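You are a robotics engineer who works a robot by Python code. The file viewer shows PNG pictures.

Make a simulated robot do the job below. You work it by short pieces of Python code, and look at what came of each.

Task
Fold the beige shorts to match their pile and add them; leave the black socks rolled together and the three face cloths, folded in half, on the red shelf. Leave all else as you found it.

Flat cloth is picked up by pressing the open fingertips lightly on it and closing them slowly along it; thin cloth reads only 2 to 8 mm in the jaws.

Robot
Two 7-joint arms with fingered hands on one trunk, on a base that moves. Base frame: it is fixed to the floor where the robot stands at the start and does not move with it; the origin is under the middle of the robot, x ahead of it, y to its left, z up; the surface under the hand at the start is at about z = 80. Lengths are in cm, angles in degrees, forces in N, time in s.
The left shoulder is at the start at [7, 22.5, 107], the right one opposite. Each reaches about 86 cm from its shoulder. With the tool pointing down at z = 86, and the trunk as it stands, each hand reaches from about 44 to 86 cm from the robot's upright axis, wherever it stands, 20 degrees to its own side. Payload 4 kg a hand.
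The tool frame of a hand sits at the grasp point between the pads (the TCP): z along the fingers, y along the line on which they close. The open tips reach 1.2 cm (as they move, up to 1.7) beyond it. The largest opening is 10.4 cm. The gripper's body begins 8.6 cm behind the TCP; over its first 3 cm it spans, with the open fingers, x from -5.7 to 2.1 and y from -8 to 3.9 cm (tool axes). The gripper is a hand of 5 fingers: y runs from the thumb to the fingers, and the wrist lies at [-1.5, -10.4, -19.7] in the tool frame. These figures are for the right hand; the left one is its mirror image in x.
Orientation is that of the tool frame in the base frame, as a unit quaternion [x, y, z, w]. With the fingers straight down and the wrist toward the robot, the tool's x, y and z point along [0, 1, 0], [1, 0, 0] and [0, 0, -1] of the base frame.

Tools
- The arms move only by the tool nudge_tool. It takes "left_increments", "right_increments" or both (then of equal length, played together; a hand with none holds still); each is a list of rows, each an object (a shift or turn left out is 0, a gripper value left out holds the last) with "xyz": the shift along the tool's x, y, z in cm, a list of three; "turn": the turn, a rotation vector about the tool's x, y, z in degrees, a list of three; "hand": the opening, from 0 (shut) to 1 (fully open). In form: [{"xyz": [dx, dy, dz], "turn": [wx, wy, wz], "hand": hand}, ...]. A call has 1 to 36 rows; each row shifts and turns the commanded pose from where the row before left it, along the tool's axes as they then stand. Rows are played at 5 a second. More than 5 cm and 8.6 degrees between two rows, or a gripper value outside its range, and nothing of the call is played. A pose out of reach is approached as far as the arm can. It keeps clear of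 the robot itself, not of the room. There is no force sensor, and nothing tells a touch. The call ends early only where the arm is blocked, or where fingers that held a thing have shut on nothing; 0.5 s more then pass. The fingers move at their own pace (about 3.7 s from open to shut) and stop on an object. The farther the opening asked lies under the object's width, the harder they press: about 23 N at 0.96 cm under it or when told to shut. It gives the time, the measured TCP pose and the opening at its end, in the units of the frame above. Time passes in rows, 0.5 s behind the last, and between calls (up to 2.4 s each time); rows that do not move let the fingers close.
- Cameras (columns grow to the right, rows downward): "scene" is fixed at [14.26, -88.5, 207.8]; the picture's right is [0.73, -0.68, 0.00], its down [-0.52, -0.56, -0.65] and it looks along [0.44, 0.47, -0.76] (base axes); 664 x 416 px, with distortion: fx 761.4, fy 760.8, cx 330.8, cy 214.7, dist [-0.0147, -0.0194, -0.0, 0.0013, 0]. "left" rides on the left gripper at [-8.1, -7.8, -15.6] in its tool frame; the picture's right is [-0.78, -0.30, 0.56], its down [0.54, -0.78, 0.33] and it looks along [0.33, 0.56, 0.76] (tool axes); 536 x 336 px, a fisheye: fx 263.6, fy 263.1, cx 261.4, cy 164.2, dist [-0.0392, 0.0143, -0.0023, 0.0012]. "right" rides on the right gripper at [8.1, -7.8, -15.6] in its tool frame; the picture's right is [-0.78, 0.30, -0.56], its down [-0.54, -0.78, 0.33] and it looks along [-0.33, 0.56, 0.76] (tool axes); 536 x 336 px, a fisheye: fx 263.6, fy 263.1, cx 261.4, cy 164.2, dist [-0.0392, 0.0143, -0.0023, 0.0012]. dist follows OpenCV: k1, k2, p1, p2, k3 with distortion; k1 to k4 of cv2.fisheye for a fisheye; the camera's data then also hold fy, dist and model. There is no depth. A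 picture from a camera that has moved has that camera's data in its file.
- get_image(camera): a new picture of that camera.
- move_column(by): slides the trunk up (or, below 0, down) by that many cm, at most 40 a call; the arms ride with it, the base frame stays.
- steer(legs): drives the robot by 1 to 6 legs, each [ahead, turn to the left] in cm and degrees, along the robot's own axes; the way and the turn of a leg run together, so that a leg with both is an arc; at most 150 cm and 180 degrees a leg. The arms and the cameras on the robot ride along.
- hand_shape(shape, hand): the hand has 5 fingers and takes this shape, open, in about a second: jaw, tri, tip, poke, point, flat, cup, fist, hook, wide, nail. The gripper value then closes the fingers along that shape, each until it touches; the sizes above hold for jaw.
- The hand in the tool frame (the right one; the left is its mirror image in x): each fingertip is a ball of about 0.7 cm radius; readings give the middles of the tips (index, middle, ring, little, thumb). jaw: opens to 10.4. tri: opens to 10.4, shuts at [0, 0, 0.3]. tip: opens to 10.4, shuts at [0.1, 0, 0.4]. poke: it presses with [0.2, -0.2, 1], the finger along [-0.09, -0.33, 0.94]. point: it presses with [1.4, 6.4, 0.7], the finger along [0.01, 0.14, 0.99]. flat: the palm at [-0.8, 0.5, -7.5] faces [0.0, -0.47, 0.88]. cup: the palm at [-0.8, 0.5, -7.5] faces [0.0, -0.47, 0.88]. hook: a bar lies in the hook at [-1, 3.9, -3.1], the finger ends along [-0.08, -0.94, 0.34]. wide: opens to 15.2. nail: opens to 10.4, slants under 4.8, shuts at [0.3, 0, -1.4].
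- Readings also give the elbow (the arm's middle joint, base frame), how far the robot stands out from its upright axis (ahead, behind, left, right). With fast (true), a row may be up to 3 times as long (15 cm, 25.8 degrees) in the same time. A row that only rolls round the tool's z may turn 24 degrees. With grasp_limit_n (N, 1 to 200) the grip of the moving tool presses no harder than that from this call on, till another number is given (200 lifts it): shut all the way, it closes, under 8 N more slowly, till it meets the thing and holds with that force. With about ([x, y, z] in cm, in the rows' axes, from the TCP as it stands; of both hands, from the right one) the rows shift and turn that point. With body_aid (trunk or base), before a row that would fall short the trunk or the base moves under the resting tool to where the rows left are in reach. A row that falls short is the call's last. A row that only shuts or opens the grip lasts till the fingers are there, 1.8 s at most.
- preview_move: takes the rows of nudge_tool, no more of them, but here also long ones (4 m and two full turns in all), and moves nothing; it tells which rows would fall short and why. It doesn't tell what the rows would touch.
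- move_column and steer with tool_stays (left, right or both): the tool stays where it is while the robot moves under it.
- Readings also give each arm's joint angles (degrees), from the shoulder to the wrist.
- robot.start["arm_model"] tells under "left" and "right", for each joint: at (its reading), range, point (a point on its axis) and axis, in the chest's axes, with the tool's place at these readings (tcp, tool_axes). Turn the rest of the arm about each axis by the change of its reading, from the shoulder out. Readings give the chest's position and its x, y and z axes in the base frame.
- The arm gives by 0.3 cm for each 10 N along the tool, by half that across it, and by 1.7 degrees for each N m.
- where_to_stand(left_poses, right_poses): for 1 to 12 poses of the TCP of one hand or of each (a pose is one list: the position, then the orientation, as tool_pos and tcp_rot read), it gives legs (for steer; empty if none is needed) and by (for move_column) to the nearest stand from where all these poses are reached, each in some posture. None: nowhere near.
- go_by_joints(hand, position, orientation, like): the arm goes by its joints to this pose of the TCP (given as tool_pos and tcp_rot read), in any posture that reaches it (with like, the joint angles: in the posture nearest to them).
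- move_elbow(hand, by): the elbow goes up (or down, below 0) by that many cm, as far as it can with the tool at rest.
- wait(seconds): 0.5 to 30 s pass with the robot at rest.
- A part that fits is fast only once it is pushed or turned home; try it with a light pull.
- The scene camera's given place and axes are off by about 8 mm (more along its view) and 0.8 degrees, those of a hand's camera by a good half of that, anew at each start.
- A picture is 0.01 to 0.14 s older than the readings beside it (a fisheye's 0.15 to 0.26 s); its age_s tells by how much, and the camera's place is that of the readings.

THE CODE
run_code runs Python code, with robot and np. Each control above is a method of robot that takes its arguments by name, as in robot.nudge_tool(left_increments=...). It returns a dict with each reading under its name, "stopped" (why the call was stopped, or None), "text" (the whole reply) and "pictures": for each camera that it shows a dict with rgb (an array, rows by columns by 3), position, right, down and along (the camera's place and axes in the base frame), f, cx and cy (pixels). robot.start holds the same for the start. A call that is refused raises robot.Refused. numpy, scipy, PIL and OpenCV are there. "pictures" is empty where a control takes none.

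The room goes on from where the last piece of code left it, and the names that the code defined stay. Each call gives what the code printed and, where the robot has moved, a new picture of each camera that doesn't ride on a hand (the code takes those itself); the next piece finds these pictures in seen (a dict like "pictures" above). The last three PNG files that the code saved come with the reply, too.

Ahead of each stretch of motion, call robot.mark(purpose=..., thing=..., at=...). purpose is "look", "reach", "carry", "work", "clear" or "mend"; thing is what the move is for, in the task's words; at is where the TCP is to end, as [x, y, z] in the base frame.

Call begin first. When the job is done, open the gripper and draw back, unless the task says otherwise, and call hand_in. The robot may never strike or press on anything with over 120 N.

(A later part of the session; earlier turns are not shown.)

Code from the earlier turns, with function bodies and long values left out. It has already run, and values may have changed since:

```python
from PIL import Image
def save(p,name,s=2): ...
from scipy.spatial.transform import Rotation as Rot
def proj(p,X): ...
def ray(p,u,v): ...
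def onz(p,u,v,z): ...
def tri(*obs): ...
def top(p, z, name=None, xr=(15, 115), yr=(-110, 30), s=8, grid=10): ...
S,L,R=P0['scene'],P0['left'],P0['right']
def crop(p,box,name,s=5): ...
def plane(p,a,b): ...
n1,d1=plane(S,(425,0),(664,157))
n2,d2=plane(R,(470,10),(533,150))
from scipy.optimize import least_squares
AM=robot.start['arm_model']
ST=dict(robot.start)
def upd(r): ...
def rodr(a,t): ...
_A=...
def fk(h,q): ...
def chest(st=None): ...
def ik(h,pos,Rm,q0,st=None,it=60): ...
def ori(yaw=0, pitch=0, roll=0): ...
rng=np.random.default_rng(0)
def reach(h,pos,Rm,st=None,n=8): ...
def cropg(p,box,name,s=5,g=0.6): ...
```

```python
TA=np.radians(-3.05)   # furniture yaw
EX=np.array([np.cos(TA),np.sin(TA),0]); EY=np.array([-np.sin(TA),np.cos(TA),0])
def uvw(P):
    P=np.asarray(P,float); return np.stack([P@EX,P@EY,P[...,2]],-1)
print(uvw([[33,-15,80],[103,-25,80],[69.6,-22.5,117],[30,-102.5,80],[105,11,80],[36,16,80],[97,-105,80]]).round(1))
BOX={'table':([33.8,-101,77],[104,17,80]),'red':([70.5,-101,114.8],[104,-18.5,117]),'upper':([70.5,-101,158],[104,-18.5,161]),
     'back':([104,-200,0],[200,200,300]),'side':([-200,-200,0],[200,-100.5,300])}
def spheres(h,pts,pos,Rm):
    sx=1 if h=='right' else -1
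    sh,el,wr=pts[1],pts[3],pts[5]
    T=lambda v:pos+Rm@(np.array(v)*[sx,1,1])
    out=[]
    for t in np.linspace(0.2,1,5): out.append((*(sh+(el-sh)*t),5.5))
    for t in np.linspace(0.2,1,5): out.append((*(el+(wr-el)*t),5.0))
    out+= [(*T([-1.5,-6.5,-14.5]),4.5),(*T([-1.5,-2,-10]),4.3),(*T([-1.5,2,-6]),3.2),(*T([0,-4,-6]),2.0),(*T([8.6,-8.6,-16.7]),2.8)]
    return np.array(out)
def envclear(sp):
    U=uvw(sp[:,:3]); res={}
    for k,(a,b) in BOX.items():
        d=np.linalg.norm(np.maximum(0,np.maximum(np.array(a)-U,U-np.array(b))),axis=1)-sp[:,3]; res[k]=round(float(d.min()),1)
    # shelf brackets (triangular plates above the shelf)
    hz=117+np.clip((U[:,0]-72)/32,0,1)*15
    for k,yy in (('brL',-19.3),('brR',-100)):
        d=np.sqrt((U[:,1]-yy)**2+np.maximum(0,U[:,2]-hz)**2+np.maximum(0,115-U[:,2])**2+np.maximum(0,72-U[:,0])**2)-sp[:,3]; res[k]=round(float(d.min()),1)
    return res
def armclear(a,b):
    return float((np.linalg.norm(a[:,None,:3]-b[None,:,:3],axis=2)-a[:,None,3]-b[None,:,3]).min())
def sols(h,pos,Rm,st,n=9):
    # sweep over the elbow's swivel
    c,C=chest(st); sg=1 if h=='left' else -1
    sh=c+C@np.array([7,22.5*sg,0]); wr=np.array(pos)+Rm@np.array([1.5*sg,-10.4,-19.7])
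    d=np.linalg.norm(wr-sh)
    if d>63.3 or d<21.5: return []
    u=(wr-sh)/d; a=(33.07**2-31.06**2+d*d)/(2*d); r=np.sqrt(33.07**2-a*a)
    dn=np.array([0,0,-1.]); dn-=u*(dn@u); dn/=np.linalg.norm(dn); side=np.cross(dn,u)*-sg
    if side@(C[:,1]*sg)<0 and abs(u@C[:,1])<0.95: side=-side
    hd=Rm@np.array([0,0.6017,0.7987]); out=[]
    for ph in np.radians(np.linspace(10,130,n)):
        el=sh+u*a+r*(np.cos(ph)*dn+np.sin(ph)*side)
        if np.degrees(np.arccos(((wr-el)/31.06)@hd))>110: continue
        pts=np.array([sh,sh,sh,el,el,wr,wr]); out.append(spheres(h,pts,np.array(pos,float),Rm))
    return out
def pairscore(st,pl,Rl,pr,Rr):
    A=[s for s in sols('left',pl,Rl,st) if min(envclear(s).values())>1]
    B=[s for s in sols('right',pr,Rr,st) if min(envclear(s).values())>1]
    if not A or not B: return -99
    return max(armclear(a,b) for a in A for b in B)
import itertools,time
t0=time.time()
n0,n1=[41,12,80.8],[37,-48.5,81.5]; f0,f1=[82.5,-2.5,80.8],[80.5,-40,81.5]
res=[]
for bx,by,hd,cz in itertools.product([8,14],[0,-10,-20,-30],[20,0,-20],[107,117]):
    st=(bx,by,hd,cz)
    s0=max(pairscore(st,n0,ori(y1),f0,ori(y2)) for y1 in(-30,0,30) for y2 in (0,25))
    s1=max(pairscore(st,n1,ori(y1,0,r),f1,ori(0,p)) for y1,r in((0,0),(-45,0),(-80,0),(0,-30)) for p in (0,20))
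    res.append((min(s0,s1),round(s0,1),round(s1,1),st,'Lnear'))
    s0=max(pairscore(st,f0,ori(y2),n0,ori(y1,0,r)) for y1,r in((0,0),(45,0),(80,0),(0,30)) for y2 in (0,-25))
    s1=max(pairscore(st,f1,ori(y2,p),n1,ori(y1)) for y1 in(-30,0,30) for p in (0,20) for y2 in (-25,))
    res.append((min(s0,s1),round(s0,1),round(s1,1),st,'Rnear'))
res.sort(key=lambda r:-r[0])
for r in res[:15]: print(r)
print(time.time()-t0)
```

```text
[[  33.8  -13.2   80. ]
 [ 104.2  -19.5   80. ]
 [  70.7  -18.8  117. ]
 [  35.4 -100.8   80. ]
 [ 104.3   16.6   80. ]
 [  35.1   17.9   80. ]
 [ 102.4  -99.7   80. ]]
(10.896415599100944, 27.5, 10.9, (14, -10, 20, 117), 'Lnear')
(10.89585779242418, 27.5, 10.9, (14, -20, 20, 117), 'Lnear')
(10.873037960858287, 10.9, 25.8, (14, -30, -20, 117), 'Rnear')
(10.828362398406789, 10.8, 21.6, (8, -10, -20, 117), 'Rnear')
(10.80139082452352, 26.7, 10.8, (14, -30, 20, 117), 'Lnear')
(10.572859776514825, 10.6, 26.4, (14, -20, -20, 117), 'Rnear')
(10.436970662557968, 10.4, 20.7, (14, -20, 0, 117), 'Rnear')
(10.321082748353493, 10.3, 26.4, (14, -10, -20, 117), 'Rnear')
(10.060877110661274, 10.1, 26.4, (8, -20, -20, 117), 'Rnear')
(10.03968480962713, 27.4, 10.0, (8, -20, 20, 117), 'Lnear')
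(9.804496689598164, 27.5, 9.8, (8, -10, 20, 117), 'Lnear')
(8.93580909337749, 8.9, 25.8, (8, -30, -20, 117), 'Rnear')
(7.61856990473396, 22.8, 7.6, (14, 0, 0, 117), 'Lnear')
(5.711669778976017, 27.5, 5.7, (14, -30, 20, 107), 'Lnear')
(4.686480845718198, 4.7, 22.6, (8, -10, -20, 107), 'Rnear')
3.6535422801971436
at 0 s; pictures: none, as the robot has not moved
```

```python
from scipy.spatial.transform import Slerp
def ikfull(h,pos,Rm,st):
    out=[]
    for sp in sols(h,pos,Rm,st,n=13):
        el=sp[4,:3]
        c,C=chest(st); rg=_A[h]['rg']
        def f(q):
            x,Rr,pts,_=fk(h,q)
            return np.r_[C@x+c-pos,20*Rot.from_matrix(Rm@(C@Rr).T).as_rotvec(),0.3*(C@pts[3]+c-el)]
        best=None
        for s in ([45,30,-30,80,20,-40,0],[80,30,-90,80,70,-50,30]):
            r=least_squares(f,s,bounds=(rg[:,0]+2,rg[:,1]-2),max_nfev=40)
            if best is None or r.cost<best.cost: best=r
        if best.cost<0.05: out.append((best.x.round(),sp))
    return out
for st in [(12,-28,-20,112),(12,-28,-20,117),(12,-28,-10,117)]:
    A=ikfull('left',np.array([82.5,-3,80.8]),ori(10),st); B=ikfull('right',np.array([41,11,80.8]),ori(50),st)
    print(st)
    for q,sp in A: print(' L',q,sp[4,:3].round(),min(envclear(sp).values()),[round(armclear(sp,b)) for _,b in B])
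    for q,sp in B: print(' R',q,sp[4,:3].round(),min(envclear(sp).values()))
```

```text
(12, -28, -20, 112)
 L [ 26.  21.  17.  92.   5. -86.  10.] [45. -3. 85.] -0.1 []
 L [ 25.  27.  11.  92.  11. -85.  17.] [45.  1. 86.] 0.8 []
 L [ 24.  34.   4.  92.  17. -84.  24.] [45.  4. 88.] 2.3 []
 L [ 23.  41.  -3.  92.  23. -81.  31.] [45.  7. 90.] 3.6 []
 L [ 25.  48. -11.  92.  28. -78.  38.] [45. 10. 93.] 3.6 []
 L [ 28.  55. -20.  92.  34. -74.  44.] [45. 12. 95.] 3.6 []
 L [ 33.  61. -33.  92.  38. -70.  51.] [46. 14. 99.] 3.6 []
 L [ 44.  66. -49.  92.  43. -65.  57.] [ 47.  15. 102.] 3.6 []
 L [ 60.  70. -71.  92.  47. -60.  63.] [ 48.  15. 106.] 3.6 []
 L [ 80.  70. -98.  92.  50. -54.  68.] [ 49.  15. 110.] 3.6 []
 L [  99.   68. -122.   92.   53.  -48.   74.] [ 50.  14. 113.] 3.6 []
 L [ 111.   63. -141.   92.   56.  -42.   80.] [ 51.  13. 116.] 3.6 []
(12, -28, -20, 117)
 L [ 23.  19.  18.  88.   4. -79.  10.] [43. -3. 89.] 3.6 []
 L [ 21.  25.  11.  88.   9. -78.  17.] [43.  0. 90.] 3.6 []
 L [ 20.  32.   4.  88.  15. -76.  24.] [43.  3. 91.] 3.6 []
 L [ 20.  39.  -3.  88.  20. -74.  31.] [43.  6. 93.] 3.6 []
 L [ 21.  45. -11.  88.  25. -72.  38.] [44.  9. 96.] 3.6 []
 L [ 24.  52. -21.  88.  30. -68.  45.] [45. 11. 99.] 3.6 []
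 L [ 29.  58. -33.  88.  34. -64.  51.] [ 46.  13. 102.] 3.6 []
 L [ 38.  63. -48.  88.  38. -60.  58.] [ 47.  14. 105.] 3.6 []
 L [ 51.  67. -67.  88.  42. -56.  64.] [ 48.  14. 108.] 3.6 []
 L [ 68.  68. -90.  88.  45. -51.  71.] [ 49.  14. 112.] 3.6 []
 L [  85.   66. -113.   88.   47.  -46.   77.] [ 50.  13. 115.] 3.6 []
 L [  98.   63. -133.   88.   49.  -40.   84.] [ 52.  12. 118.] 3.6 []
 L [ 106.   59. -145.   88.   51.  -36.   90.] [ 53.  10. 121.] 3.6 []
(12, -28, -10, 117)
 L [ 32.  14.   4.  79.   2. -76.  12.] [42. -2. 91.] 3.6 []
 L [ 32.  20.  -4.  79.   8. -75.  19.] [43.  1. 92.] 3.6 []
 L [ 33.  26. -12.  79.  14. -74.  26.] [43.  4. 93.] 3.6 []
 L [ 35.  32. -21.  79.  20. -72.  32.] [43.  7. 95.] 3.6 []
 L [ 38.  38. -30.  79.  25. -69.  38.] [44.  9. 97.] 3.6 []
 L [ 43.  43. -41.  79.  30. -66.  45.] [44. 11. 99.] 3.6 []
 L [ 49.  47. -54.  79.  35. -63.  51.] [ 45.  12. 102.] 3.6 []
 L [ 57.  50. -68.  79.  40. -59.  57.] [ 46.  13. 105.] 3.6 []
 L [ 66.  51. -83.  79.  44. -54.  63.] [ 47.  14. 108.] 3.6 []
 L [ 76.  51. -98.  79.  48. -50.  68.] [ 48.  13. 111.] 3.6 []
 L [  86.   50. -113.   79.   52.  -45.   74.] [ 49.  13. 114.] 3.6 []
 L [  94.   47. -127.   79.   55.  -39.   80.] [ 50.  11. 117.] 3.6 []
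 L [ 100.   42. -140.   79.   58.  -34.   86.] [ 51.   9. 120.] 3.6 []
at 0 s; pictures: none, as the robot has not moved
```

```python
Z0={h:fk(h,np.zeros(7)) for h in AM}
for h in AM: print(h,Z0[h][3].round(2).tolist(),Z0[h][2].round(1).tolist())
```

```text
left [[0.0, -1.0, 0.0], [1.0, -0.0, 0.0], [-0.0, 0.0, 1.0], [0.0, -1.0, 0.0], [-0.0, 0.0, 1.0], [0.0, -1.0, 0.0], [-0.0, 0.0, 1.0]] [[7.0, 15.5, 0.0], [7.0, 22.5, -0.0], [7.0, 22.5, -9.9], [9.0, 22.5, -33.0], [7.0, 22.5, -42.9], [7.0, 22.5, -64.0], [7.0, 22.5, -69.5]]
right [[0.0, -1.0, 0.0], [-1.0, -0.0, -0.0], [0.0, -0.0, -1.0], [-0.0, -1.0, 0.0], [0.0, -0.0, -1.0], [0.0, -1.0, 0.0], [0.0, -0.0, -1.0]] [[7.0, -15.5, 0.0], [7.0, -22.5, 0.0], [7.0, -22.5, -9.9], [9.0, -22.5, -33.0], [7.0, -22.5, -42.9], [7.0, -22.5, -64.0], [7.0, -22.5, -69.5]]
at 0 s; pictures: none, as the robot has not moved
```

```python
def Ry(t): c,s=np.cos(t),np.sin(t); return np.array([[c,0,s],[0,1,0],[-s,0,c]])
def Rz(t): c,s=np.cos(t),np.sin(t); return np.array([[c,-s,0],[s,c,0],[0,0,1]])
RT0=np.array([[0,0.7987,-0.6017],[1,0,0],[0,-0.6017,-0.7987]])
UA=np.array([2,0,-33.]); FA=np.array([-2,0,-31.])
_q4=np.radians(np.linspace(2,144,300)); _d4=np.array([np.linalg.norm(UA+Ry(-t)@FA) for t in _q4]); _i=_d4.argmax(); _q4,_d4=_q4[_i:],_d4[_i:]
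def aik(h,pos,Rm,st=None,phis=np.arange(-20,181,12)):
    c,C=chest(st); s=1 if h=='left' else -1; rg=_A[h]['rg']
    pos=np.array(pos,float)
    sh=np.array([7,22.5*s,0]); Rc=C.T@Rm; wr=C.T@(pos-c)+Rc@np.array([1.5*s,-10.42,-19.73])
    v=wr-sh; d=np.linalg.norm(v)
    if d>_d4[0]-0.3 or d<_d4[-1]: return []
    q4=np.interp(d,_d4[::-1],_q4[::-1]); w=UA+Ry(-q4)@FA; u0=w/d; e0=UA-u0*(UA@u0); e0/=np.linalg.norm(e0); B0=np.array([u0,e0,np.cross(u0,e0)]).T
    u=v/d; dn=np.array([-0.3,0,-1.]); dn-=u*(dn@u); dn/=np.linalg.norm(dn); side=np.cross(u,dn)*s
    out=[]
    for ph in np.radians(phis):
        e=np.cos(ph)*dn+np.sin(ph)*side; R3=np.array([u,e,np.cross(u,e)]).T@B0.T
        b=np.arcsin(np.clip(-R3[1,2],-1,1)); a=np.arctan2(R3[0,2],R3[2,2]); g=np.arctan2(R3[1,0],R3[1,1])
        W=(R3@Ry(-q4)).T@Rc@RT0.T
        be=np.arccos(np.clip(W[2,2],-1,1)); al=np.arctan2(W[1,2],W[0,2]); ga=np.arctan2(W[2,1],-W[2,0])
        wrap=lambda x:(x+np.pi)%(2*np.pi)-np.pi
        for (a1,b1,g1) in ((a,b,g),(wrap(a+np.pi),np.pi-b,wrap(g+np.pi))):
          done=False
          for (a2,b2,g2) in ((al,be,ga),(wrap(al+np.pi),-be,wrap(ga+np.pi))):
            q=np.degrees([-a1,s*b1,s*g1,q4,s*a2,-b2,s*g2])
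            m=min((q-rg[:,0])[[0,1,2,4,5,6]].min(),(rg[:,1]-q).min())
            if m>1:
                el=sh+R3@UA; P=np.array([sh,sh,sh,el,el,wr,wr])@C.T+c
                out.append((q,spheres(h,P,pos,Rm),m)); done=True; break
          if done: break
    return out
for h in AM:
    o=aik(h,[60,10 if h=='left' else -10,85],ori(10,10,5))
    for q,sp,m in o[::4]: print(h,q.round(),(fk(h,q)[0]+chest()[0]).round(1),sp[4,:3].round())
def good(h,pos,Rm,st,mc=1):
    return [o for o in aik(h,pos,Rm,st) if min(envclear(o[1]).values())>mc]
def pairscore(st,pl,Rls,pr,Rrs):
    A=[(i,o[1]) for i,Rl in enumerate(Rls) for o in good('left',pl,Rl,st)]
    B=[(i,o[1]) for i,Rr in enumerate(Rrs) for o in good('right',pr,Rr,st)]
    if not A or not B: return (-99,bool(A),bool(B))
    return max((round(armclear(a,b),1),i,j) for i,a in A for j,b in B)
t0=time.time(); res=[]
for bx,by,hd,cz in itertools.product([6,14],[5,-5,-15,-25],[30,15,0,-15],[112,122]):
    st=(bx,by,hd,cz)
    s0=pairscore(st,n0,[ori(y) for y in(-30,30,60)],f0,[ori(25,0),ori(25,20)])
    s1=pairscore(st,n1,[ori(-45),ori(-80),ori(-60,30)],f1,[ori(-20,0),ori(-20,20)])
    res.append((min(s0[0],s1[0]),s0,s1,st,'Lnear'))
    s0=pairscore(st,f0,[ori(-20),ori(10)],n0,[ori(45),ori(80),ori(60,30)])
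    s1=pairscore(st,f1,[ori(-25),ori(-25,20)],n1,[ori(y) for y in(-45,0)])
    res.append((min(s0[0],s1[0]),s0,s1,st,'Rnear'))
res.sort(key=lambda r:-r[0])
for r in res[:15]: print(r)
print(time.time()-t0)
```

```text
left [ 30. -22.  -9. 104. -35. -91.   7.] [60. 10. 85.] [24. 10. 82.]
left [  45.   11.  -40.  104.   -1. -103.   44.] [60. 10. 85.] [31. 28. 85.]
left [ 79.  29. -84. 104.  33. -92.  81.] [60. 10. 85.] [ 36.  37. 101.]
left [ 116.   18. -131.  104.   56.  -64.  109.] [60. 10. 85.] [ 36.  31. 120.]
right [ 31. -14.  -2. 108.  -2. -93.  -6.] [ 60. -10.  85.] [ 25. -15.  81.]
right [ 42.  22. -34. 108.  25. -85.  33.] [ 60. -10.  85.] [ 29. -34.  85.]
right [ 80.  42. -85. 108.  42. -62.  67.] [ 60. -10.  85.] [ 33. -43. 102.]
right [ 121.   27. -140.  108.   43.  -34.  106.] [ 60. -10.  85.] [ 34. -36. 121.]
(22.1, (25.7, 1, 0), (22.1, 2, 0), (14, -25, 15, 122), 'Lnear')
(21.4, (21.4, 1, 2), (26.4, 0, 1), (14, -15, -15, 122), 'Rnear')
(21.2, (27.5, 1, 0), (21.2, 2, 1), (14, -25, 30, 122), 'Lnear')
(20.7, (25.4, 0, 0), (20.7, 2, 0), (6, -25, 30, 122), 'Lnear')
(19.6, (21.1, 0, 1), (19.6, 2, 0), (14, -15, 0, 122), 'Lnear')
(19.4, (27.5, 1, 0), (19.4, 2, 0), (14, -15, 15, 122), 'Lnear')
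(19.3, (27.5, 1, 0), (19.3, 2, 0), (14, -15, 30, 122), 'Lnear')
(18.8, (22.2, 1, 1), (18.8, 2, 0), (6, -15, 15, 122), 'Lnear')
(18.2, (18.2, 0, 2), (21.5, 1, 1), (14, -5, -15, 112), 'Rnear')
(16.3, (21.1, 0, 1), (16.3, 2, 0), (14, -25, 0, 112), 'Lnear')
(15.6, (15.6, 2, 1), (17.1, 2, 0), (14, -5, -15, 122), 'Lnear')
(15.2, (25.4, 0, 0), (15.2, 2, 0), (14, -25, 15, 112), 'Lnear')
(14.6, (22.4, 1, 1), (14.6, 2, 0), (6, -25, 15, 112), 'Lnear')
(14.2, (14.2, 1, 2), (21.5, 1, 1), (6, -15, -15, 112), 'Rnear')
(13.7, (27.5, 1, 0), (13.7, 2, 1), (14, -25, 30, 112), 'Lnear')
4.0886616706848145
at 0 s; pictures: none, as the robot has not moved
```

```python
from scipy.interpolate import PchipInterpolator
CMD={}
def sync(h=None):
    for k in ([h] if h else ['left','right']):
        CMD[k]=[np.array(ST[k+'_tool_pos'],float),Rot.from_quat(ST[k+'_tcp_rot']).as_matrix(),CMD[k][2] if k in CMD else 1.0]
sync()
def U(u,v,z): return EX*u+EY*v+np.array([0,0,z])
def mkpath(way,step=4.0,rstep=7.5,ease=True,nmin=1):
    # way: {hand:[(pos,R,open_cm or None),...]} equal lengths; returns dense poses
    hs=list(way); n=len(way[hs[0]]); D={}
    for h in hs:
        P=[CMD[h][0]];Rs=[CMD[h][1]];O=[CMD[h][2]]
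        for w in way[h]:
            P.append(P[-1] if w[0] is None else np.array(w[0],float)); Rs.append(Rs[-1] if w[1] is None else w[1]); O.append(O[-1] if len(w)<3 or w[2] is None else w[2]/10.4)
        D[h]=(np.array(P),Rot.from_matrix(np.array(Rs)),np.array(O))
    seg=np.array([max(0.3,max(max(np.linalg.norm(D[h][0][i+1]-D[h][0][i])/step,np.degrees((D[h][1][i].inv()*D[h][1][i+1]).magnitude())/rstep) for h in hs)) for i in range(n)])
    T=np.r_[0,np.cumsum(seg)]
    tt=np.linspace(0,T[-1],600)
    F={h:(PchipInterpolator(T,D[h][0]) if n>1 else (lambda t,h=h:D[h][0][0]+np.outer(t/T[-1],D[h][0][1]-D[h][0][0])),Slerp(T,D[h][1])) for h in hs}
    ds=np.zeros(599)
    for h in hs:
        p=F[h][0](tt); r=F[h][1](tt)
        ds=np.maximum(ds,np.maximum(np.linalg.norm(np.diff(p,axis=0),axis=1)/step,np.degrees((r[:-1].inv()*r[1:]).magnitude())/rstep))
    s=np.r_[0,np.cumsum(ds+1e-6)]; N=max(nmin,int(np.ceil(s[-1])))
    w=np.ones(N)
    if ease and N>=3: w=np.r_[0.45,np.ones(N-1),0.45]; w=np.r_[0.45,np.ones(N),0.45] if w.sum()<s[-1] else w
    tk=np.clip(np.interp(np.cumsum(w)/w.sum()*s[-1],s,tt),0,T[-1])
    return {h:list(zip(F[h][0](tk),F[h][1](tk).as_matrix(),np.interp(tk,T,D[h][2]))) for h in hs}
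def torows(h,poses):
    p,Rm,o=CMD[h]; rows=[]
    for (p2,R2,o2) in poses:
        rows.append({'xyz':[round(float(x),3) for x in Rm.T@(p2-p)],'turn':[round(float(x),3) for x in Rot.from_matrix(Rm.T@R2).as_rotvec(degrees=True)],'hand':round(float(np.clip(o2,0,1)),4)})
        p,Rm=p2,R2
    return rows
def status():
    for h in ('left','right'):
        p=np.array(ST[h+'_tool_pos']); Rm=Rot.from_quat(ST[h+'_tcp_rot']).as_matrix()
        print(h,p,'err',(p-CMD[h][0]).round(2),round(float(np.degrees(Rot.from_matrix(Rm@CMD[h][1].T).magnitude())),1),'w',ST[h+'_gripper_width'],'elbow',ST[h+'_elbow'],'q',np.round(ST[h+'_joint angles']).tolist())
    print('base',ST['robot x, y, heading'],'chest',ST['chest position'],'t',ST['time_s'])
def play(path,**kw):
    N=len(next(iter(path.values()))); k=int(np.ceil(N/36)); m=int(np.ceil(N/k))
    for i in range(0,N,m):
        r=upd(robot.nudge_tool(**{h+'_increments':torows(h,path[h][i:i+m]) for h in path},**kw))
        for h in path: CMD[h]=list(path[h][min(N,i+m)-1])
        bad=[h for h in path if np.linalg.norm(np.array(ST[h+'_tool_pos'])-CMD[h][0])>1.5]
        if r['stopped'] or bad:
            print('STOP',r['stopped'],bad); print(r['text'][:900]); status(); sync(); return False
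    return True
def preview(path):
    N=len(next(iter(path.values()))); idx=sorted(set(np.linspace(0,N-1,min(N,36)).round().astype(int)))
    r=robot.preview_move(**{h+'_increments':torows(h,[path[h][i] for i in idx]) for h in path})
    return r['text']
def check(path,st=None,verbose=False):
    # follows the nearest posture along the path and gives the least clearances
    q={h:np.array(ST[h+'_joint angles']) for h in ('left','right')}; N=len(next(iter(path.values()))); worst={}; 
    for i in range(N):
        sp={}
        for h in ('left','right'):
            p,Rm,_=path[h][i] if h in path else CMD[h]
            q[h],e,pts=ik(h,p,Rm,q[h],st); sp[h]=spheres(h,pts,p,Rm)
            c=envclear(sp[h]); k=min(c,key=c.get)
            if c[k]<worst.get(h,(99,))[0]: worst[h]=(c[k],k,i)
            if e>0.2 and e>worst.get(h+'_unreach',(0,))[0]: worst[h+'_unreach']=(round(e,1),i)
        a=round(armclear(sp['left'],sp['right']),1)
        if a<worst.get('arms',(99,))[0]: worst['arms']=(a,i)
    return N,worst,{h:sp[h][4,:3].round().tolist() for h in sp}
def go(l=None,r=None,step=4.0,rstep=7.5,dry=False,nmin=1,**kw):
    way={}
    if l is not None: way['left']=l
    if r is not None: way['right']=r
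    path=mkpath(way,step,rstep,nmin=nmin)
    if dry: print(check(path)); print(preview(path)); return path
    return play(path,**kw)
def pic(c):
    return robot.get_image(camera=c)['pictures'][c]
for st in [(12,-21,0,114),(12,-21,0,120)]:
    print(st)
    for th in (0,45,90,135,180):
        f=th/180; t=np.radians(th)
        pl=U(39.5,-16.7+30*np.cos(t),81+20*np.sin(t)); pr=U(83,-16.7+18.5*np.cos(t),81+11*np.sin(t))
        A=good('left',pl,ori(45-100*f,25*f),st); B=good('right',pr,ori(15-30*f,20*min(1,2*f)),st)
        print(th,len(A),len(B),[b[1][4,:3].round().tolist() for b in B[::4]],[[round(armclear(a[1],b[1])) for b in B[::4]] for a in A[::4]])
```

```text
(12, -21, 0, 114)
0 0 0 [] []
45 0 12 [[46.0, -31.0, 100.0], [50.0, -36.0, 106.0], [51.0, -35.0, 115.0]] []
90 0 13 [[41.0, -33.0, 91.0], [47.0, -46.0, 97.0], [51.0, -50.0, 111.0], [50.0, -43.0, 125.0]] []
135 2 13 [[38.0, -35.0, 88.0], [42.0, -51.0, 92.0], [47.0, -59.0, 107.0], [49.0, -53.0, 123.0]] [[-6, -3, 0, 1]]
180 10 11 [[35.0, -33.0, 87.0], [42.0, -58.0, 95.0], [48.0, -59.0, 111.0]] [[-7, 6, 13], [-7, 6, 13], [-7, 6, 13]]
(12, -21, 0, 120)
0 0 0 [] []
45 0 11 [[45.0, -31.0, 104.0], [49.0, -35.0, 109.0], [50.0, -34.0, 117.0]] []
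90 0 13 [[39.0, -34.0, 95.0], [46.0, -46.0, 101.0], [51.0, -49.0, 114.0], [51.0, -42.0, 127.0]] []
135 10 14 [[35.0, -32.0, 94.0], [39.0, -48.0, 94.0], [45.0, -58.0, 106.0], [50.0, -55.0, 121.0]] [[-6, -1, 3, 5], [-6, -1, 3, 5], [-6, -1, 3, 5]]
180 12 14 [[34.0, -34.0, 92.0], [36.0, -49.0, 92.0], [43.0, -58.0, 103.0], [50.0, -55.0, 116.0]] [[-5, -3, 10, 17], [-5, -3, 10, 17], [-5, -3, 10, 17]]
at 0 s; pictures: none, as the robot has not moved
```

```python
def foldpose(th,near,y0,y1,p1):
    f=th/180; t=np.radians(th)
    if near: p=U(39.5,-16.7+30*np.cos(t),81+16*np.sin(t))
    else: p=U(82.5,-16.7+18.5*np.cos(t),81+10*np.sin(t))
    return p,ori(y0+(y1-y0)*f-3,p1*(f if near else min(1,2*f)))
t0=time.time(); res=[]
THS=(0,180,135,90,45)
for bx,by,hd,cz in itertools.product([8,12,16],[4,-4,-12,-20,-28],[30,15,0,-15,-30],[114,122,130]):
    st=(bx,by,hd,cz)
    for nh,fh in (('left','right'),('right','left')):
        Bs=[]
        for th in THS:
            B=good(fh,*foldpose(th,False,0,0,20),st)
            if not B: break
            Bs.append(B)
        if len(Bs)<5: continue
        for ty in [(0,0,0),(0,0,20),(30,-30,20),(45,-45,0),(-45,-60,20),(-90,-90,20),(90,90,0),(60,-60,0)]:
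            sc=[]
            for th,B in zip(THS,Bs):
                A=good(nh,*foldpose(th,True,*ty),st)
                if len(A)<3: break
                M=np.array([[armclear(a[1],b[1]) for b in B] for a in A]); sc.append((round(M.max()),round(np.median(M))))
            if len(sc)==5: res.append((min(s[0]+s[1] for s in sc),st,nh,ty,sc))
res.sort(key=lambda r:-r[0])
for r in res[:40]: print(r)
print(len(res),time.time()-t0)
```

```text
(26, (16, -28, 30, 130), 'left', (-45, -60, 20), [(27, 27), (20, 10), (18, 8), (17, 14), (22, 21)])
(24, (16, -28, 30, 130), 'left', (-90, -90, 20), [(27, 27), (16, 9), (16, 8), (16, 13), (21, 21)])
(23, (16, -20, 30, 130), 'left', (30, -30, 20), [(27, 23), (20, 11), (15, 8), (15, 10), (23, 21)])
(23, (16, -20, 15, 130), 'left', (-90, -90, 20), [(27, 26), (16, 9), (16, 7), (16, 13), (21, 21)])
(22, (12, -20, 30, 130), 'left', (30, -30, 20), [(26, 24), (20, 10), (14, 8), (13, 9), (23, 21)])
(22, (12, -20, 30, 130), 'left', (-45, -60, 20), [(27, 27), (20, 9), (15, 7), (17, 13), (22, 21)])
(22, (12, -28, 30, 122), 'left', (-45, -60, 20), [(27, 27), (19, 9), (14, 8), (17, 15), (22, 21)])
(22, (16, -4, -30, 122), 'right', (90, 90, 0), [(15, 10), (20, 20), (18, 18), (16, 16), (13, 9)])
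(22, (16, -20, 30, 130), 'left', (-45, -60, 20), [(27, 27), (20, 10), (15, 7), (17, 13), (22, 21)])
(21, (12, -28, 30, 122), 'left', (-90, -90, 20), [(27, 27), (16, 9), (14, 7), (16, 15), (21, 21)])
(21, (16, -28, 30, 130), 'left', (60, -60, 0), [(20, 19), (18, 8), (13, 8), (16, 13), (23, 20)])
(20, (16, -28, 30, 130), 'left', (45, -45, 0), [(23, 22), (19, 8), (12, 8), (16, 13), (23, 21)])
(19, (12, -20, 15, 122), 'left', (-90, -90, 20), [(26, 26), (15, 5), (14, 5), (16, 14), (21, 21)])
(19, (16, -28, 30, 122), 'left', (-90, -90, 20), [(27, 27), (16, 8), (13, 6), (16, 14), (21, 21)])
(18, (16, -12, -30, 130), 'right', (45, -45, 0), [(19, 10), (18, 17), (20, 20), (15, 12), (11, 7)])
(18, (16, -12, -30, 130), 'right', (60, -60, 0), [(19, 10), (15, 14), (20, 20), (15, 12), (11, 7)])
(18, (16, -20, 15, 122), 'left', (-90, -90, 20), [(27, 27), (16, 6), (13, 5), (16, 14), (21, 21)])
(17, (8, -28, 30, 114), 'left', (-90, -90, 20), [(27, 26), (15, 11), (10, 7), (16, 15), (21, 21)])
(17, (16, -4, -30, 114), 'right', (90, 90, 0), [(9, 8), (20, 20), (18, 18), (16, 16), (9, 8)])
(16, (8, -28, 30, 114), 'left', (-45, -60, 20), [(27, 27), (13, 10), (9, 7), (17, 16), (22, 21)])
(16, (12, -4, -30, 114), 'right', (90, 90, 0), [(10, 8), (20, 20), (18, 18), (16, 16), (10, 6)])
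(16, (12, -28, 30, 114), 'left', (-90, -90, 20), [(27, 27), (14, 12), (9, 7), (16, 16), (21, 21)])
(16, (16, -28, 30, 130), 'left', (0, 0, 0), [(28, 28), (19, 7), (11, 5), (16, 13), (22, 22)])
(15, (12, -20, 15, 114), 'left', (-90, -90, 20), [(27, 27), (13, 11), (9, 6), (16, 15), (21, 21)])
(14, (12, -28, 30, 114), 'left', (-45, -60, 20), [(27, 27), (13, 11), (8, 6), (17, 16), (22, 22)])
(14, (16, -20, 30, 122), 'left', (-45, -60, 20), [(27, 27), (17, 5), (10, 4), (17, 14), (22, 21)])
(14, (16, -28, 30, 114), 'left', (-90, -90, 20), [(27, 27), (14, 12), (8, 6), (16, 16), (21, 21)])
(13, (12, -20, 30, 122), 'left', (-45, -60, 20), [(27, 27), (16, 4), (9, 4), (17, 14), (22, 21)])
(13, (16, -20, 15, 114), 'left', (-90, -90, 20), [(27, 27), (12, 10), (7, 6), (16, 16), (21, 21)])
(11, (12, -12, -15, 114), 'right', (90, 90, 0), [(9, 2), (20, 20), (18, 18), (16, 15), (9, 3)])
(11, (12, -28, 30, 122), 'left', (60, -60, 0), [(20, 18), (12, 7), (8, 3), (12, 10), (23, 21)])
(10, (12, -28, 30, 122), 'left', (45, -45, 0), [(22, 21), (12, 6), (7, 3), (12, 10), (23, 23)])
32 10.957565546035767
at 0 s; pictures: none, as the robot has not moved
```

```python
def rel(st,p,Rm):
    c,C=chest(st); c0,C0=chest(); return c0+C0@C.T@(np.array(p)-c), C0@C.T@Rm
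def prev_at(st,seqs):
    kw={}
    for h,seq in seqs.items():
        kw[h+'_increments']=torows(h,[(*rel(st,p,Rm),0.3) for p,Rm in seq])
    return robot.preview_move(**kw)
for st,nh,ty in [((16,-12,-30,130),'right',(45,-45,0)),((12,-20,30,130),'left',(30,-30,20)),((12,-28,30,122),'left',(-45,-60,20))]:
    fh='left' if nh=='right' else 'right'
    ths=[0,30,60,90,120,150,180]
    a=[foldpose(t,True,*ty) for t in ths]; b=[foldpose(t,False,0,0,20) for t in ths]
    a=[(a[0][0]+[8,-10 if nh=='right' else 0,15],a[0][1])]+a; b=[(b[0][0]+[-5,0,15],b[0][1])]+b
    r=prev_at(st,{nh:a,fh:b}); print(st,nh); print(r['text'])
print(r.keys())
```

```text
(16, -12, -30, 130) right
right hand would fall short: row 1, 2, 3, 4, 5, 6, 7, 8 (row 1: joint 4 at its end (1 is at the shoulder); short by 49.6 cm and 35.0 degrees; another posture of the arm reaches the last pose; with body_aid the robot looks for a place from which the rows are in reach)
left fingertips at the last pose, as now bent (base frame): [[74.8, 10.4, 59.7], [74.2, 12.0, 59.7], [73.4, 13.5, 60.1], [71.9, 14.4, 61.8], [64.7, 5.9, 55.8]]
right fingertips at the last pose, as now bent (base frame): [[42.3, -22.5, 57.8], [41.8, -24.1, 57.7], [41.3, -25.8, 58.1], [40.6, -27.1, 60.0], [30.9, -19.5, 57.9]]
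(12, -20, 30, 130) left
left hand would fall short: row 5, 6, 7, 8 (row 5: the arm would meet the robot's body; short by 10.3 cm and 7.0 degrees; no clear posture reaches the last pose from here; with body_aid the robot looks for a place from which the rows are in reach)
right hand would fall short: row 1, 2, 3, 4, 5, 6, 7, 8 (row 1: joint 1, 2 at its end (1 is at the shoulder); short by 11.4 cm and 5.0 degrees; another posture of the arm reaches the last pose; with body_aid the robot looks for a place from which the rows are in reach)
left fingertips at the last pose, as now bent (base frame): [[9.2, -42.5, 59.7], [10.8, -41.9, 59.7], [12.3, -41.1, 60.1], [13.2, -39.5, 61.8], [4.7, -32.4, 55.8]]
right fingertips at the last pose, as now bent (base frame): [[54.6, -53.6, 59.7], [53.8, -55.1, 59.7], [52.7, -56.5, 60.0], [51.2, -57.3, 61.8], [45.0, -48.1, 55.8]]
(12, -28, 30, 122) left
left hand would fall short: row 7, 8 (row 7: the arm would meet the robot's body; short by 7.1 cm and 2.0 degrees; another posture of the arm reaches the last pose; with body_aid the robot looks for a place from which the rows are in reach)
right hand would fall short: row 1, 2, 3, 4, 5, 6, 7, 8 (row 1: joint 1, 2 at its end (1 is at the shoulder); short by 15.5 cm and 7.0 degrees; another posture of the arm reaches the last pose; with body_aid the robot looks for a place from which the rows are in reach)
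left fingertips at the last pose, as now bent (base frame): [[10.3, -35.9, 67.7], [12.0, -36.1, 67.7], [13.7, -36.2, 68.1], [15.2, -35.3, 69.8], [11.5, -24.9, 63.8]]
right fingertips at the last pose, as now bent (base frame): [[58.6, -46.7, 67.7], [57.8, -48.2, 67.7], [56.7, -49.6, 68.0], [55.2, -50.4, 69.8], [49.0, -41.2, 63.8]]
dict_keys(['stopped', 'text', 'left hand would fall short', 'right hand would fall short', 'left fingertips at the last pose, as now bent (base frame)', 'right fingertips at the last pose, as now bent (base frame)', 'pictures'])
at 0 s; pictures: scene
```

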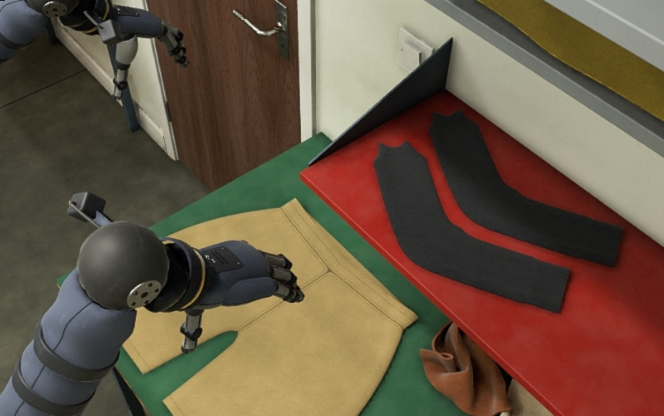

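```python
import re
def pv(h,seq):
    r=robot.preview_move(**{h+'_increments':torows(h,[(np.array(p,float),Rm,0.3) for p,Rm in seq])})
    return r.get(h+' hand would fall short')
for ye,yw,pt in ((-5,-45,0),(-5,0,0),(-5,45,0),(-28,-45,0),(-28,-60,25),(-28,-90,25)):
  for z in (62,72,82):
    xs=list(range(50,8,-2))
    seq=[([55,15,105],ori(0)),([52,12,z],ori(yw/2,pt/2))]+[([x,ye,z],ori(yw,pt)) for x in xs]
    t=pv('left',seq)
    m=re.search(r'\(row (\d+): ([^;]*);',str(t))
    print(ye,yw,pt,z,(xs[int(m.group(1))-3],m.group(2)) if m else t)
```

```text
-5 -45 0 62 None
-5 -45 0 72 (24, "the arm would meet the robot's body")
-5 -45 0 82 (24, 'joint 4 at its end (1 is at the shoulder)')
-5 0 0 62 None
-5 0 0 72 (28, "the arm would meet the robot's body")
-5 0 0 82 (28, "the arm would meet the robot's body")
-5 45 0 62 (22, 'joint 6, 7 at its end (1 is at the shoulder)')
-5 45 0 72 (28, 'joint 6, 7 at its end (1 is at the shoulder)')
-5 45 0 82 (28, 'joint 6, 7 at its end (1 is at the shoulder)')
-28 -45 0 62 (50, "the arm would meet the robot's body")
-28 -45 0 72 (30, "the arm would meet the robot's body")
-28 -45 0 82 (28, "the arm would meet the robot's body")
-28 -60 25 62 None
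-28 -60 25 72 (22, "the arm would meet the robot's body")
-28 -60 25 82 (24, "the arm would meet the robot's body")
-28 -90 25 62 (50, "the arm would meet the robot's body")
-28 -90 25 72 (14, "the arm would meet the robot's body")
-28 -90 25 82 (16, "the arm would meet the robot's body")
at 0 s; pictures: scene
```

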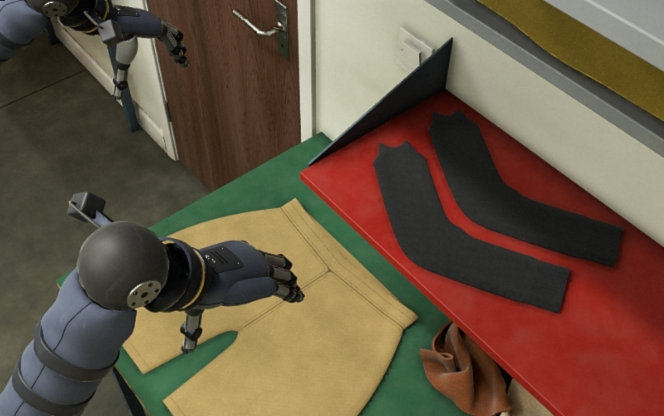

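```python
def torsoclear(sp,st):
    c,C=chest(st); Q=(sp[3:,:3]-c)@C; r=sp[3:,3]
    d1=np.linalg.norm(np.maximum(0,np.maximum(np.array([-15,-15,-17])-Q,Q-np.array([11,15,35]))),axis=1)-r
    d2=np.linalg.norm(np.maximum(0,np.maximum(np.array([-22,-9,-120])-Q,Q-np.array([-6,9,0]))),axis=1)-r
    return float(min(d1.min(),d2.min()))
def good(h,pos,Rm,st,mc=1):
    return [o for o in aik(h,pos,Rm,st) if o[2]>3 and torsoclear(o[1],st)>1.5 and min(envclear(o[1]).values())>mc]
def foldpose(th,near,y0,y1,p1,r0=0):
    f=th/180; t=np.radians(th)
    if near: p=U(39.5,-16.7+30*np.cos(t),81+16*np.sin(t))
    else: p=U(82.5,-16.7+18.5*np.cos(t),81+10*np.sin(t))
    return p,ori(y0+(y1-y0)*f-3,p1*(min(1,1.5*f) if near else min(1,2*f)),r0)
t0=time.time(); res=[]
THS=(0,180,135,90,45)
for bx,by,hd,cz in itertools.product([4,10,16,22],[4,-4,-12,-20,-28],[30,15,0,-15,-30,-45],[114,122,130,138]):
    st=(bx,by,hd,cz)
    for nh,fh in (('left','right'),('right','left')):
      sg=1 if fh=='right' else -1
      for fy in [(0,0,20,0),(60*sg,60*sg,0,-35*sg)]:
        Bs=[]
        for th in THS:
            B=good(fh,*foldpose(th,False,*fy),st)
            if not B: break
            Bs.append(B)
        if len(Bs)<5: continue
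        for ty in [(0,0,20),(30,-30,20),(45,-45,20),(-45,-60,20),(-90,-90,20),(90,90,0),(60,-60,0)]:
            sc=[]
            for th,B in zip(THS,Bs):
                A=good(nh,*foldpose(th,True,*ty),st)
                if len(A)<2: break
                M=np.array([[armclear(a[1],b[1]) for b in B] for a in A]); sc.append((round(M.max()),round(np.median(M)),len(A)))
            if len(sc)==5: res.append((min(s[0]+s[1] for s in sc),st,nh,ty,fy[0],sc))
        break
res.sort(key=lambda r:-r[0])
for r in res[:40]: print(r)
print(len(res),time.time()-t0)
```

```text
(35, (22, -12, -30, 138), 'right', (45, -45, 20), 0, [(26, 17, 4), (21, 20, 12), (21, 21, 11), (18, 18, 9), (21, 14, 6)])
(32, (22, -4, -45, 138), 'right', (90, 90, 0), -60, [(17, 15, 7), (19, 19, 14), (17, 17, 9), (17, 17, 11), (17, 15, 10)])
(30, (22, -12, -30, 138), 'right', (90, 90, 0), 0, [(21, 14, 2), (20, 20, 11), (18, 18, 10), (16, 15, 13), (18, 12, 9)])
(28, (16, 4, -45, 122), 'right', (90, 90, 0), -60, [(16, 12, 9), (19, 19, 9), (17, 17, 7), (17, 17, 10), (16, 12, 11)])
(28, (16, -20, 30, 138), 'left', (45, -45, 20), 0, [(23, 22, 12), (20, 14, 2), (19, 9, 5), (18, 14, 10), (24, 20, 11)])
(26, (16, -20, 30, 138), 'left', (-45, -60, 20), 0, [(27, 27, 13), (20, 13, 4), (18, 8, 8), (17, 13, 12), (22, 21, 13)])
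(26, (22, -20, 15, 138), 'left', (-45, -60, 20), 60, [(18, 18, 14), (19, 13, 6), (19, 7, 9), (17, 15, 12), (18, 18, 11)])
(25, (22, -28, 30, 138), 'left', (-90, -90, 20), 60, [(19, 19, 12), (16, 12, 9), (16, 9, 12), (17, 15, 11), (18, 18, 9)])
(24, (10, -28, 30, 122), 'left', (-90, -90, 20), 60, [(19, 19, 9), (16, 8, 7), (16, 8, 11), (17, 16, 11), (18, 18, 8)])
(24, (16, -28, 30, 130), 'left', (-90, -90, 20), 0, [(27, 27, 9), (16, 9, 10), (16, 8, 13), (16, 13, 11), (22, 21, 8)])
(23, (16, -20, 15, 130), 'left', (-90, -90, 20), 0, [(27, 26, 10), (16, 7, 8), (16, 7, 12), (16, 14, 12), (22, 21, 8)])
(23, (22, -20, 15, 138), 'left', (-90, -90, 20), 60, [(19, 19, 12), (16, 12, 8), (16, 7, 11), (17, 14, 12), (18, 18, 10)])
(23, (22, -28, 30, 130), 'left', (-90, -90, 20), 0, [(27, 27, 9), (16, 8, 10), (16, 7, 12), (16, 14, 11), (22, 22, 7)])
(22, (10, -20, 15, 122), 'left', (-90, -90, 20), 60, [(19, 19, 8), (16, 7, 6), (16, 6, 11), (17, 15, 12), (18, 18, 9)])
(21, (10, 4, -45, 114), 'right', (90, 90, 0), -60, [(11, 11, 4), (19, 19, 7), (17, 17, 8), (17, 17, 10), (11, 10, 11)])
(17, (4, -28, 30, 114), 'left', (-90, -90, 20), 60, [(19, 19, 9), (16, 10, 2), (12, 5, 10), (17, 17, 11), (18, 18, 9)])
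(17, (10, -20, 15, 114), 'left', (-90, -90, 20), 0, [(26, 26, 7), (14, 9, 5), (10, 7, 11), (16, 15, 12), (22, 22, 9)])
(16, (10, -12, 0, 122), 'left', (-90, -90, 20), 60, [(19, 19, 9), (16, 5, 5), (14, 2, 11), (17, 14, 13), (18, 18, 9)])
(12, (10, -12, -15, 114), 'right', (90, 90, 0), -60, [(10, 5, 3), (19, 19, 6), (17, 17, 6), (17, 16, 11), (9, 3, 11)])
(10, (10, -12, 0, 114), 'left', (-90, -90, 20), 60, [(19, 19, 11), (14, 1, 4), (9, 1, 11), (17, 14, 10), (18, 18, 10)])
20 19.582201957702637
at 0 s; pictures: none, as the robot has not moved
```

```python
def onplane(p,u,v,n,d):
    r=ray(p,u,v); return p['position']+r*(d-p['position']@n)/(r@n)
b0=onz(S,114,367,78); print('bracket top',uvw(b0).round(1), uvw(onplane(S,131,416,EY,b0@EY)).round(1))
res=[]
for bx,by,hd,cz in itertools.product([18,21,24],[-4,-8,-12,-16],[-20,-30,-40],[132,136,140]):
    st=(bx,by,hd,cz); Bs=[good('left',*foldpose(th,False,0,0,15),st) for th in THS]
    if not all(Bs): continue
    for ty in [(45,-45,0),(45,-45,15)]:
        sc=[]
        for th,B in zip(THS,Bs):
            A=good('right',*foldpose(th,True,*ty),st)
            if len(A)<2: break
            M=np.array([[armclear(a[1],b[1]) for b in B] for a in A]); sc.append((round(M.max()),round(np.median(M)),len(A),len(B),round(B[0][0][3])))
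        if len(sc)==5: res.append((min(s[0]+s[1]+2*s[2] for s in sc),st,ty,sc))
res.sort(key=lambda r:-r[0])
for r in res[:14]: print(r)
Mi=np.diag([1,-1,1.]); Mt=np.diag([-1,1,1.])
def mirror_prev(st,seq):
    out=[([55,15,100],ori(0))]
    for p,Rm in seq:
        p2,R2=rel(st,p,Rm); out.append((Mi@p2,Mi@R2@Mt))
    return pv('left',out)
for r in res[:14:2]:
    st=r[1]; a=[foldpose(t,True,*r[2]) for t in (150,90,45,0,20,45,70,90,120,150,180)]
    b=[([55,15,100],ori(0))]+[rel(st,*foldpose(t,False,0,0,15)) for t in (0,20,45,70,90,120,150,180)]
    print(st,mirror_prev(st,a),'|',pv('left',b))
```

```text
bracket top [33.6 -5.8 78. ] [32.7 -5.8 58. ]
(47, (21, -12, -40, 140), (45, -45, 15), [(26, 18, 2, 14, 84), (23, 22, 12, 14, 35), (23, 23, 11, 9, 72), (19, 19, 10, 13, 96), (22, 15, 5, 13, 99)])
(21, -12, -40, 140) row 5, 6, 7 (row 5: the arm would meet the robot's body; short by 10.6 cm and 17.0 degrees; another posture of the arm reaches the last pose; with body_aid the robot looks for a place from which the rows are in reach) | None
at 0 s; pictures: scene
```

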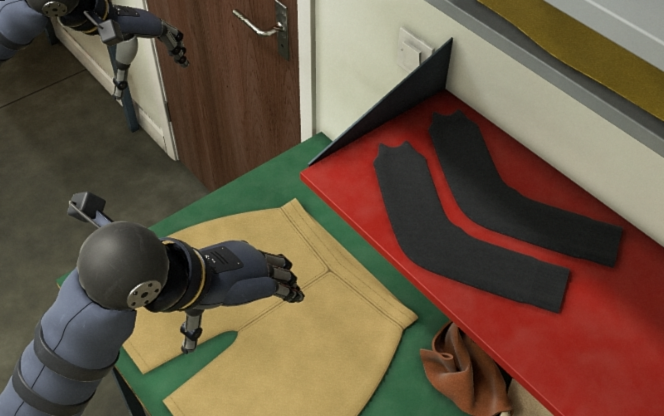

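```python
res=[]
for bx,by,hd,cz in itertools.product([9,12,15],[-20,-24,-28,-32],[15,25,35],[116,120,124,128]):
    st=(bx,by,hd,cz); Bs=[good('right',*foldpose(th,False,0,0,20),st) for th in THS]
    if not all(Bs) or Bs[0][0][0][3]<28: continue
    for ty in [(-87,-87,25),(-60,-80,25)]:
        sc=[]
        for th,B in zip(THS,Bs):
            A=good('left',*foldpose(th,True,*ty),st)
            if len(A)<2: break
            M=np.array([[armclear(a[1],b[1]) for b in B] for a in A]); sc.append((round(M.max()),round(np.median(M)),len(A),len(B),round(B[0][0][3]),round(A[0][0][3])))
        if len(sc)==5: res.append((min(s[0]+s[1]+2*s[2] for s in sc),st,ty,sc))
res.sort(key=lambda r:-r[0])
for r in res[:24]:
    st=r[1]; print(r)
    a=[([55,15,100],ori(0)),([50,25,85],ori(-40))]+[rel(st,*foldpose(t,True,*r[2])) for t in (0,20,45,70,90,120,150,180)]
    b=[foldpose(t,False,0,0,20) for t in (0,20,45,70,90,120,150,180)]
    print('    ',pv('left',a),'|',mirror_prev(st,b))
print(robot.where_to_stand(right_poses=[[100,-25,82,0.707,0.707,0,0]])['text'])
```

```text
, 71, 123)])
     row 10 (row 10: the arm would meet the robot's body; short by 1.1 cm and 0.0 degrees; the last pose is in reach with the trunk moved by -5.0 cm; with body_aid the robot looks for a place from which the rows are in reach) | None
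(44, (15, -28, 35, 128), (-87, -87, 25), [(27, 27, 9, 14, 43, 81), (17, 9, 9, 12, 100, 79), (16, 9, 12, 11, 110, 106), (17, 14, 12, 9, 102, 119), (22, 21, 8, 9, 75, 102)])
     row 10 (row 10: the arm would meet the robot's body; short by 2.2 cm and 0.0 degrees; the last pose is in reach with the trunk moved by -10.0 cm; with body_aid the robot looks for a place from which the rows are in reach) | None
(44, (15, -28, 35, 128), (-60, -80, 25), [(27, 27, 12, 14, 43, 91), (18, 10, 8, 12, 100, 83), (17, 9, 12, 11, 110, 112), (17, 14, 12, 9, 102, 128), (22, 21, 10, 9, 75, 111)])
     row 10 (row 10: the arm would meet the robot's body; short by 0.4 cm and 0.0 degrees; the last pose is in reach with the trunk moved by -5.0 cm; with body_aid the robot looks for a place from which the rows are in reach) | None
(43, (12, -28, 35, 124), (-87, -87, 25), [(27, 27, 10, 14, 41, 81), (17, 10, 8, 13, 102, 80), (16, 8, 12, 12, 109, 105), (17, 14, 12, 10, 101, 116), (22, 21, 8, 10, 73, 99)])
     row 10 (row 10: the arm would meet the robot's body; short by 2.0 cm and 0.0 degrees; the last pose is in reach with the trunk moved by -15.0 cm; with body_aid the robot looks for a place from which the rows are in reach) | None
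(43, (12, -28, 35, 128), (-87, -87, 25), [(27, 27, 11, 14, 29, 75), (17, 10, 8, 13, 95, 73), (16, 9, 11, 12, 104, 101), (17, 14, 12, 10, 96, 113), (22, 21, 10, 10, 68, 96)])
     row 10 (row 10: the arm would meet the robot's body; short by 3.2 cm and 0.0 degrees; the last pose is in reach with the trunk moved by -15.0 cm; with body_aid the robot looks for a place from which the rows are in reach) | None
(42, (15, -24, 35, 128), (-60, -80, 25), [(27, 27, 12, 10, 55, 96), (18, 10, 7, 13, 100, 76), (17, 7, 10, 11, 111, 108), (17, 14, 14, 9, 106, 128), (22, 21, 10, 9, 82, 116)])
     row 10 (row 10: the arm would meet the robot's body; short by 7.7 cm and 3.0 degrees; no clear posture reaches the last pose from here; it does with the base -10.0 cm ahead and 0.0 to the left and the trunk moved by -15.0; it does with the tool turned by [-13.0, -24.0, 13.0] degrees about the base axes; with body_aid the robot looks for a place from which the rows are in reach) | None
(41, (12, -24, 25, 124), (-87, -87, 25), [(27, 27, 9, 14, 32, 96), (17, 8, 8, 13, 96, 80), (16, 8, 12, 13, 104, 107), (17, 15, 12, 12, 96, 125), (22, 22, 9, 11, 68, 113)])
     row 10 (row 10: the arm would meet the robot's body; short by 1.1 cm and 0.0 degrees; the last pose is in reach with the trunk moved by -5.0 cm; with body_aid the robot looks for a place from which the rows are in reach) | None
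(40, (12, -28, 35, 120), (-87, -87, 25), [(27, 27, 8, 14, 49, 86), (17, 7, 8, 12, 107, 87), (13, 7, 12, 12, 114, 109), (17, 15, 12, 10, 104, 119), (22, 21, 8, 10, 77, 102)])
     row 10 (row 10: the arm would meet the robot's body; short by 1.1 cm and 0.0 degrees; the last pose is in reach with the trunk moved by -5.0 cm; with body_aid the robot looks for a place from which the rows are in reach) | None
(39, (12, -28, 35, 116), (-87, -87, 25), [(27, 27, 8, 14, 54, 90), (16, 13, 7, 8, 113, 92), (10, 7, 11, 7, 117, 112), (17, 15, 11, 10, 107, 120), (22, 21, 8, 10, 80, 104)])
     row 10 (row 10: the arm would meet the robot's body; short by 1.1 cm and 0.0 degrees; the last pose is in reach with the trunk moved by -5.0 cm; with body_aid the robot looks for a place from which the rows are in reach) | None
(39, (15, -20, 25, 128), (-60, -80, 25), [(27, 27, 12, 14, 49, 108), (18, 9, 6, 13, 95, 73), (17, 7, 10, 12, 106, 107), (17, 14, 14, 11, 102, 134), (22, 21, 10, 10, 78, 126)])
     row 10 (row 10: the arm would meet the robot's body; short by 9.0 cm and 4.0 degrees; no clear posture reaches the last pose from here; it does with the base -10.0 cm ahead and 0.0 to the left and the trunk moved by -30.0; with body_aid the robot looks for a place from which the rows are in reach) | None
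(39, (15, -24, 35, 128), (-87, -87, 25), [(27, 27, 10, 10, 55, 87), (17, 10, 6, 13, 100, 72), (16, 7, 11, 11, 111, 102), (17, 13, 12, 9, 106, 119), (22, 21, 9, 9, 82, 106)])
     row 10 (row 10: the arm would meet the robot's body; short by 8.5 cm and 0.0 degrees; no clear posture reaches the last pose from here; it does with the base -10.0 cm ahead and 0.0 to the left and the trunk moved by -15.0; it does with the tool turned by [-16.0, -22.0, 13.0] degrees about the base axes; with body_aid the robot looks for a place from which the rows are in reach) | None
(38, (9, -24, 25, 116), (-87, -87, 25), [(27, 26, 8, 14, 34, 98), (16, 10, 6, 8, 101, 86), (11, 6, 12, 10, 105, 108), (17, 15, 13, 13, 96, 122), (22, 22, 8, 13, 68, 111)])
     None | None
(38, (9, -28, 35, 116), (-87, -87, 25), [(27, 27, 8, 14, 44, 83), (17, 12, 6, 8, 107, 86), (11, 7, 10, 8, 111, 106), (17, 16, 12, 13, 101, 113), (22, 22, 9, 14, 73, 98)])
     row 10 (row 10: the arm would meet the robot's body; short by 2.0 cm and 0.0 degrees; no clear posture reaches the last pose from here; it does with the base -10.0 cm ahead and 0.0 to the left; it does with the tool turned by [-8.0, -11.0, 6.0] degrees about the base axes; with body_aid the robot looks for a place from which the rows are in reach) | None
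(38, (12, -24, 35, 128), (-60, -80, 25), [(27, 27, 12, 14, 45, 91), (18, 10, 5, 13, 95, 71), (17, 8, 10, 12, 105, 103), (17, 14, 14, 10, 101, 123), (22, 21, 10, 9, 76, 111)])
     row 10 (row 10: the arm would meet the robot's body; short by 9.0 cm and 4.0 degrees; no clear posture reaches the last pose from here; it does with the base -20.0 cm ahead and 0.0 to the left and the trunk moved by -15.0; with body_aid the robot looks for a place from which the rows are in reach) | None
(36, (12, -20, 25, 128), (-60, -80, 25), [(27, 27, 13, 14, 37, 103), (18, 8, 5, 13, 89, 68), (17, 8, 10, 13, 100, 103), (17, 14, 14, 12, 96, 129), (22, 21, 11, 12, 71, 122)])
     row 10 (row 10: the arm would meet the robot's body; short by 9.0 cm and 4.0 degrees; no clear posture reaches the last pose from here; it does with the base -20.0 cm ahead and 0.0 to the left and the trunk moved by -15.0; with body_aid the robot looks for a place from which the rows are in reach) | None
(35, (9, -28, 35, 120), (-87, -87, 25), [(27, 27, 9, 14, 36, 79), (17, 6, 6, 12, 102, 81), (14, 6, 10, 12, 108, 103), (17, 15, 12, 12, 98, 112), (22, 22, 9, 14, 70, 96)])
     row 10 (row 10: the arm would meet the robot's body; short by 2.5 cm and 0.0 degrees; no clear posture reaches the last pose from here; it does with the base -10.0 cm ahead and 0.0 to the left and the trunk moved by -15.0; it does with the tool turned by [-8.0, -11.0, 6.0] degrees about the base axes; with body_aid the robot looks for a place from which the rows are in reach) | None
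(35, (15, -20, 25, 128), (-87, -87, 25), [(27, 27, 10, 14, 49, 100), (17, 8, 5, 13, 95, 70), (16, 6, 11, 12, 106, 102), (17, 14, 13, 11, 102, 126), (22, 21, 9, 10, 78, 118)])
     row 10 (row 10: the arm would meet the robot's body; short by 9.0 cm and 0.0 degrees; no clear posture reaches the last pose from here; it does with the base -20.0 cm ahead and 0.0 to the left and the trunk moved by -15.0; with body_aid the robot looks for a place from which the rows are in reach) | None
(31, (15, -20, 35, 128), (-60, -80, 25), [(27, 26, 12, 9, 64, 101), (18, 9, 2, 13, 99, 68), (17, 7, 9, 12, 111, 103), (17, 14, 15, 10, 109, 127), (22, 21, 10, 9, 89, 119)])
     row 9, 10 (row 9: the arm would meet the robot's body; short by 4.2 cm and 1.0 degrees; no clear posture reaches the last pose from here; it does with the base -30.0 cm ahead and 0.0 to the left and the trunk moved by -30.0; with body_aid the robot looks for a place from which the rows are in reach) | None
legs: [[0.0, -36.9], [37.5, 0.0], [0.0, 51.9]]
by: 0.0
at 0 s; pictures: scene
```

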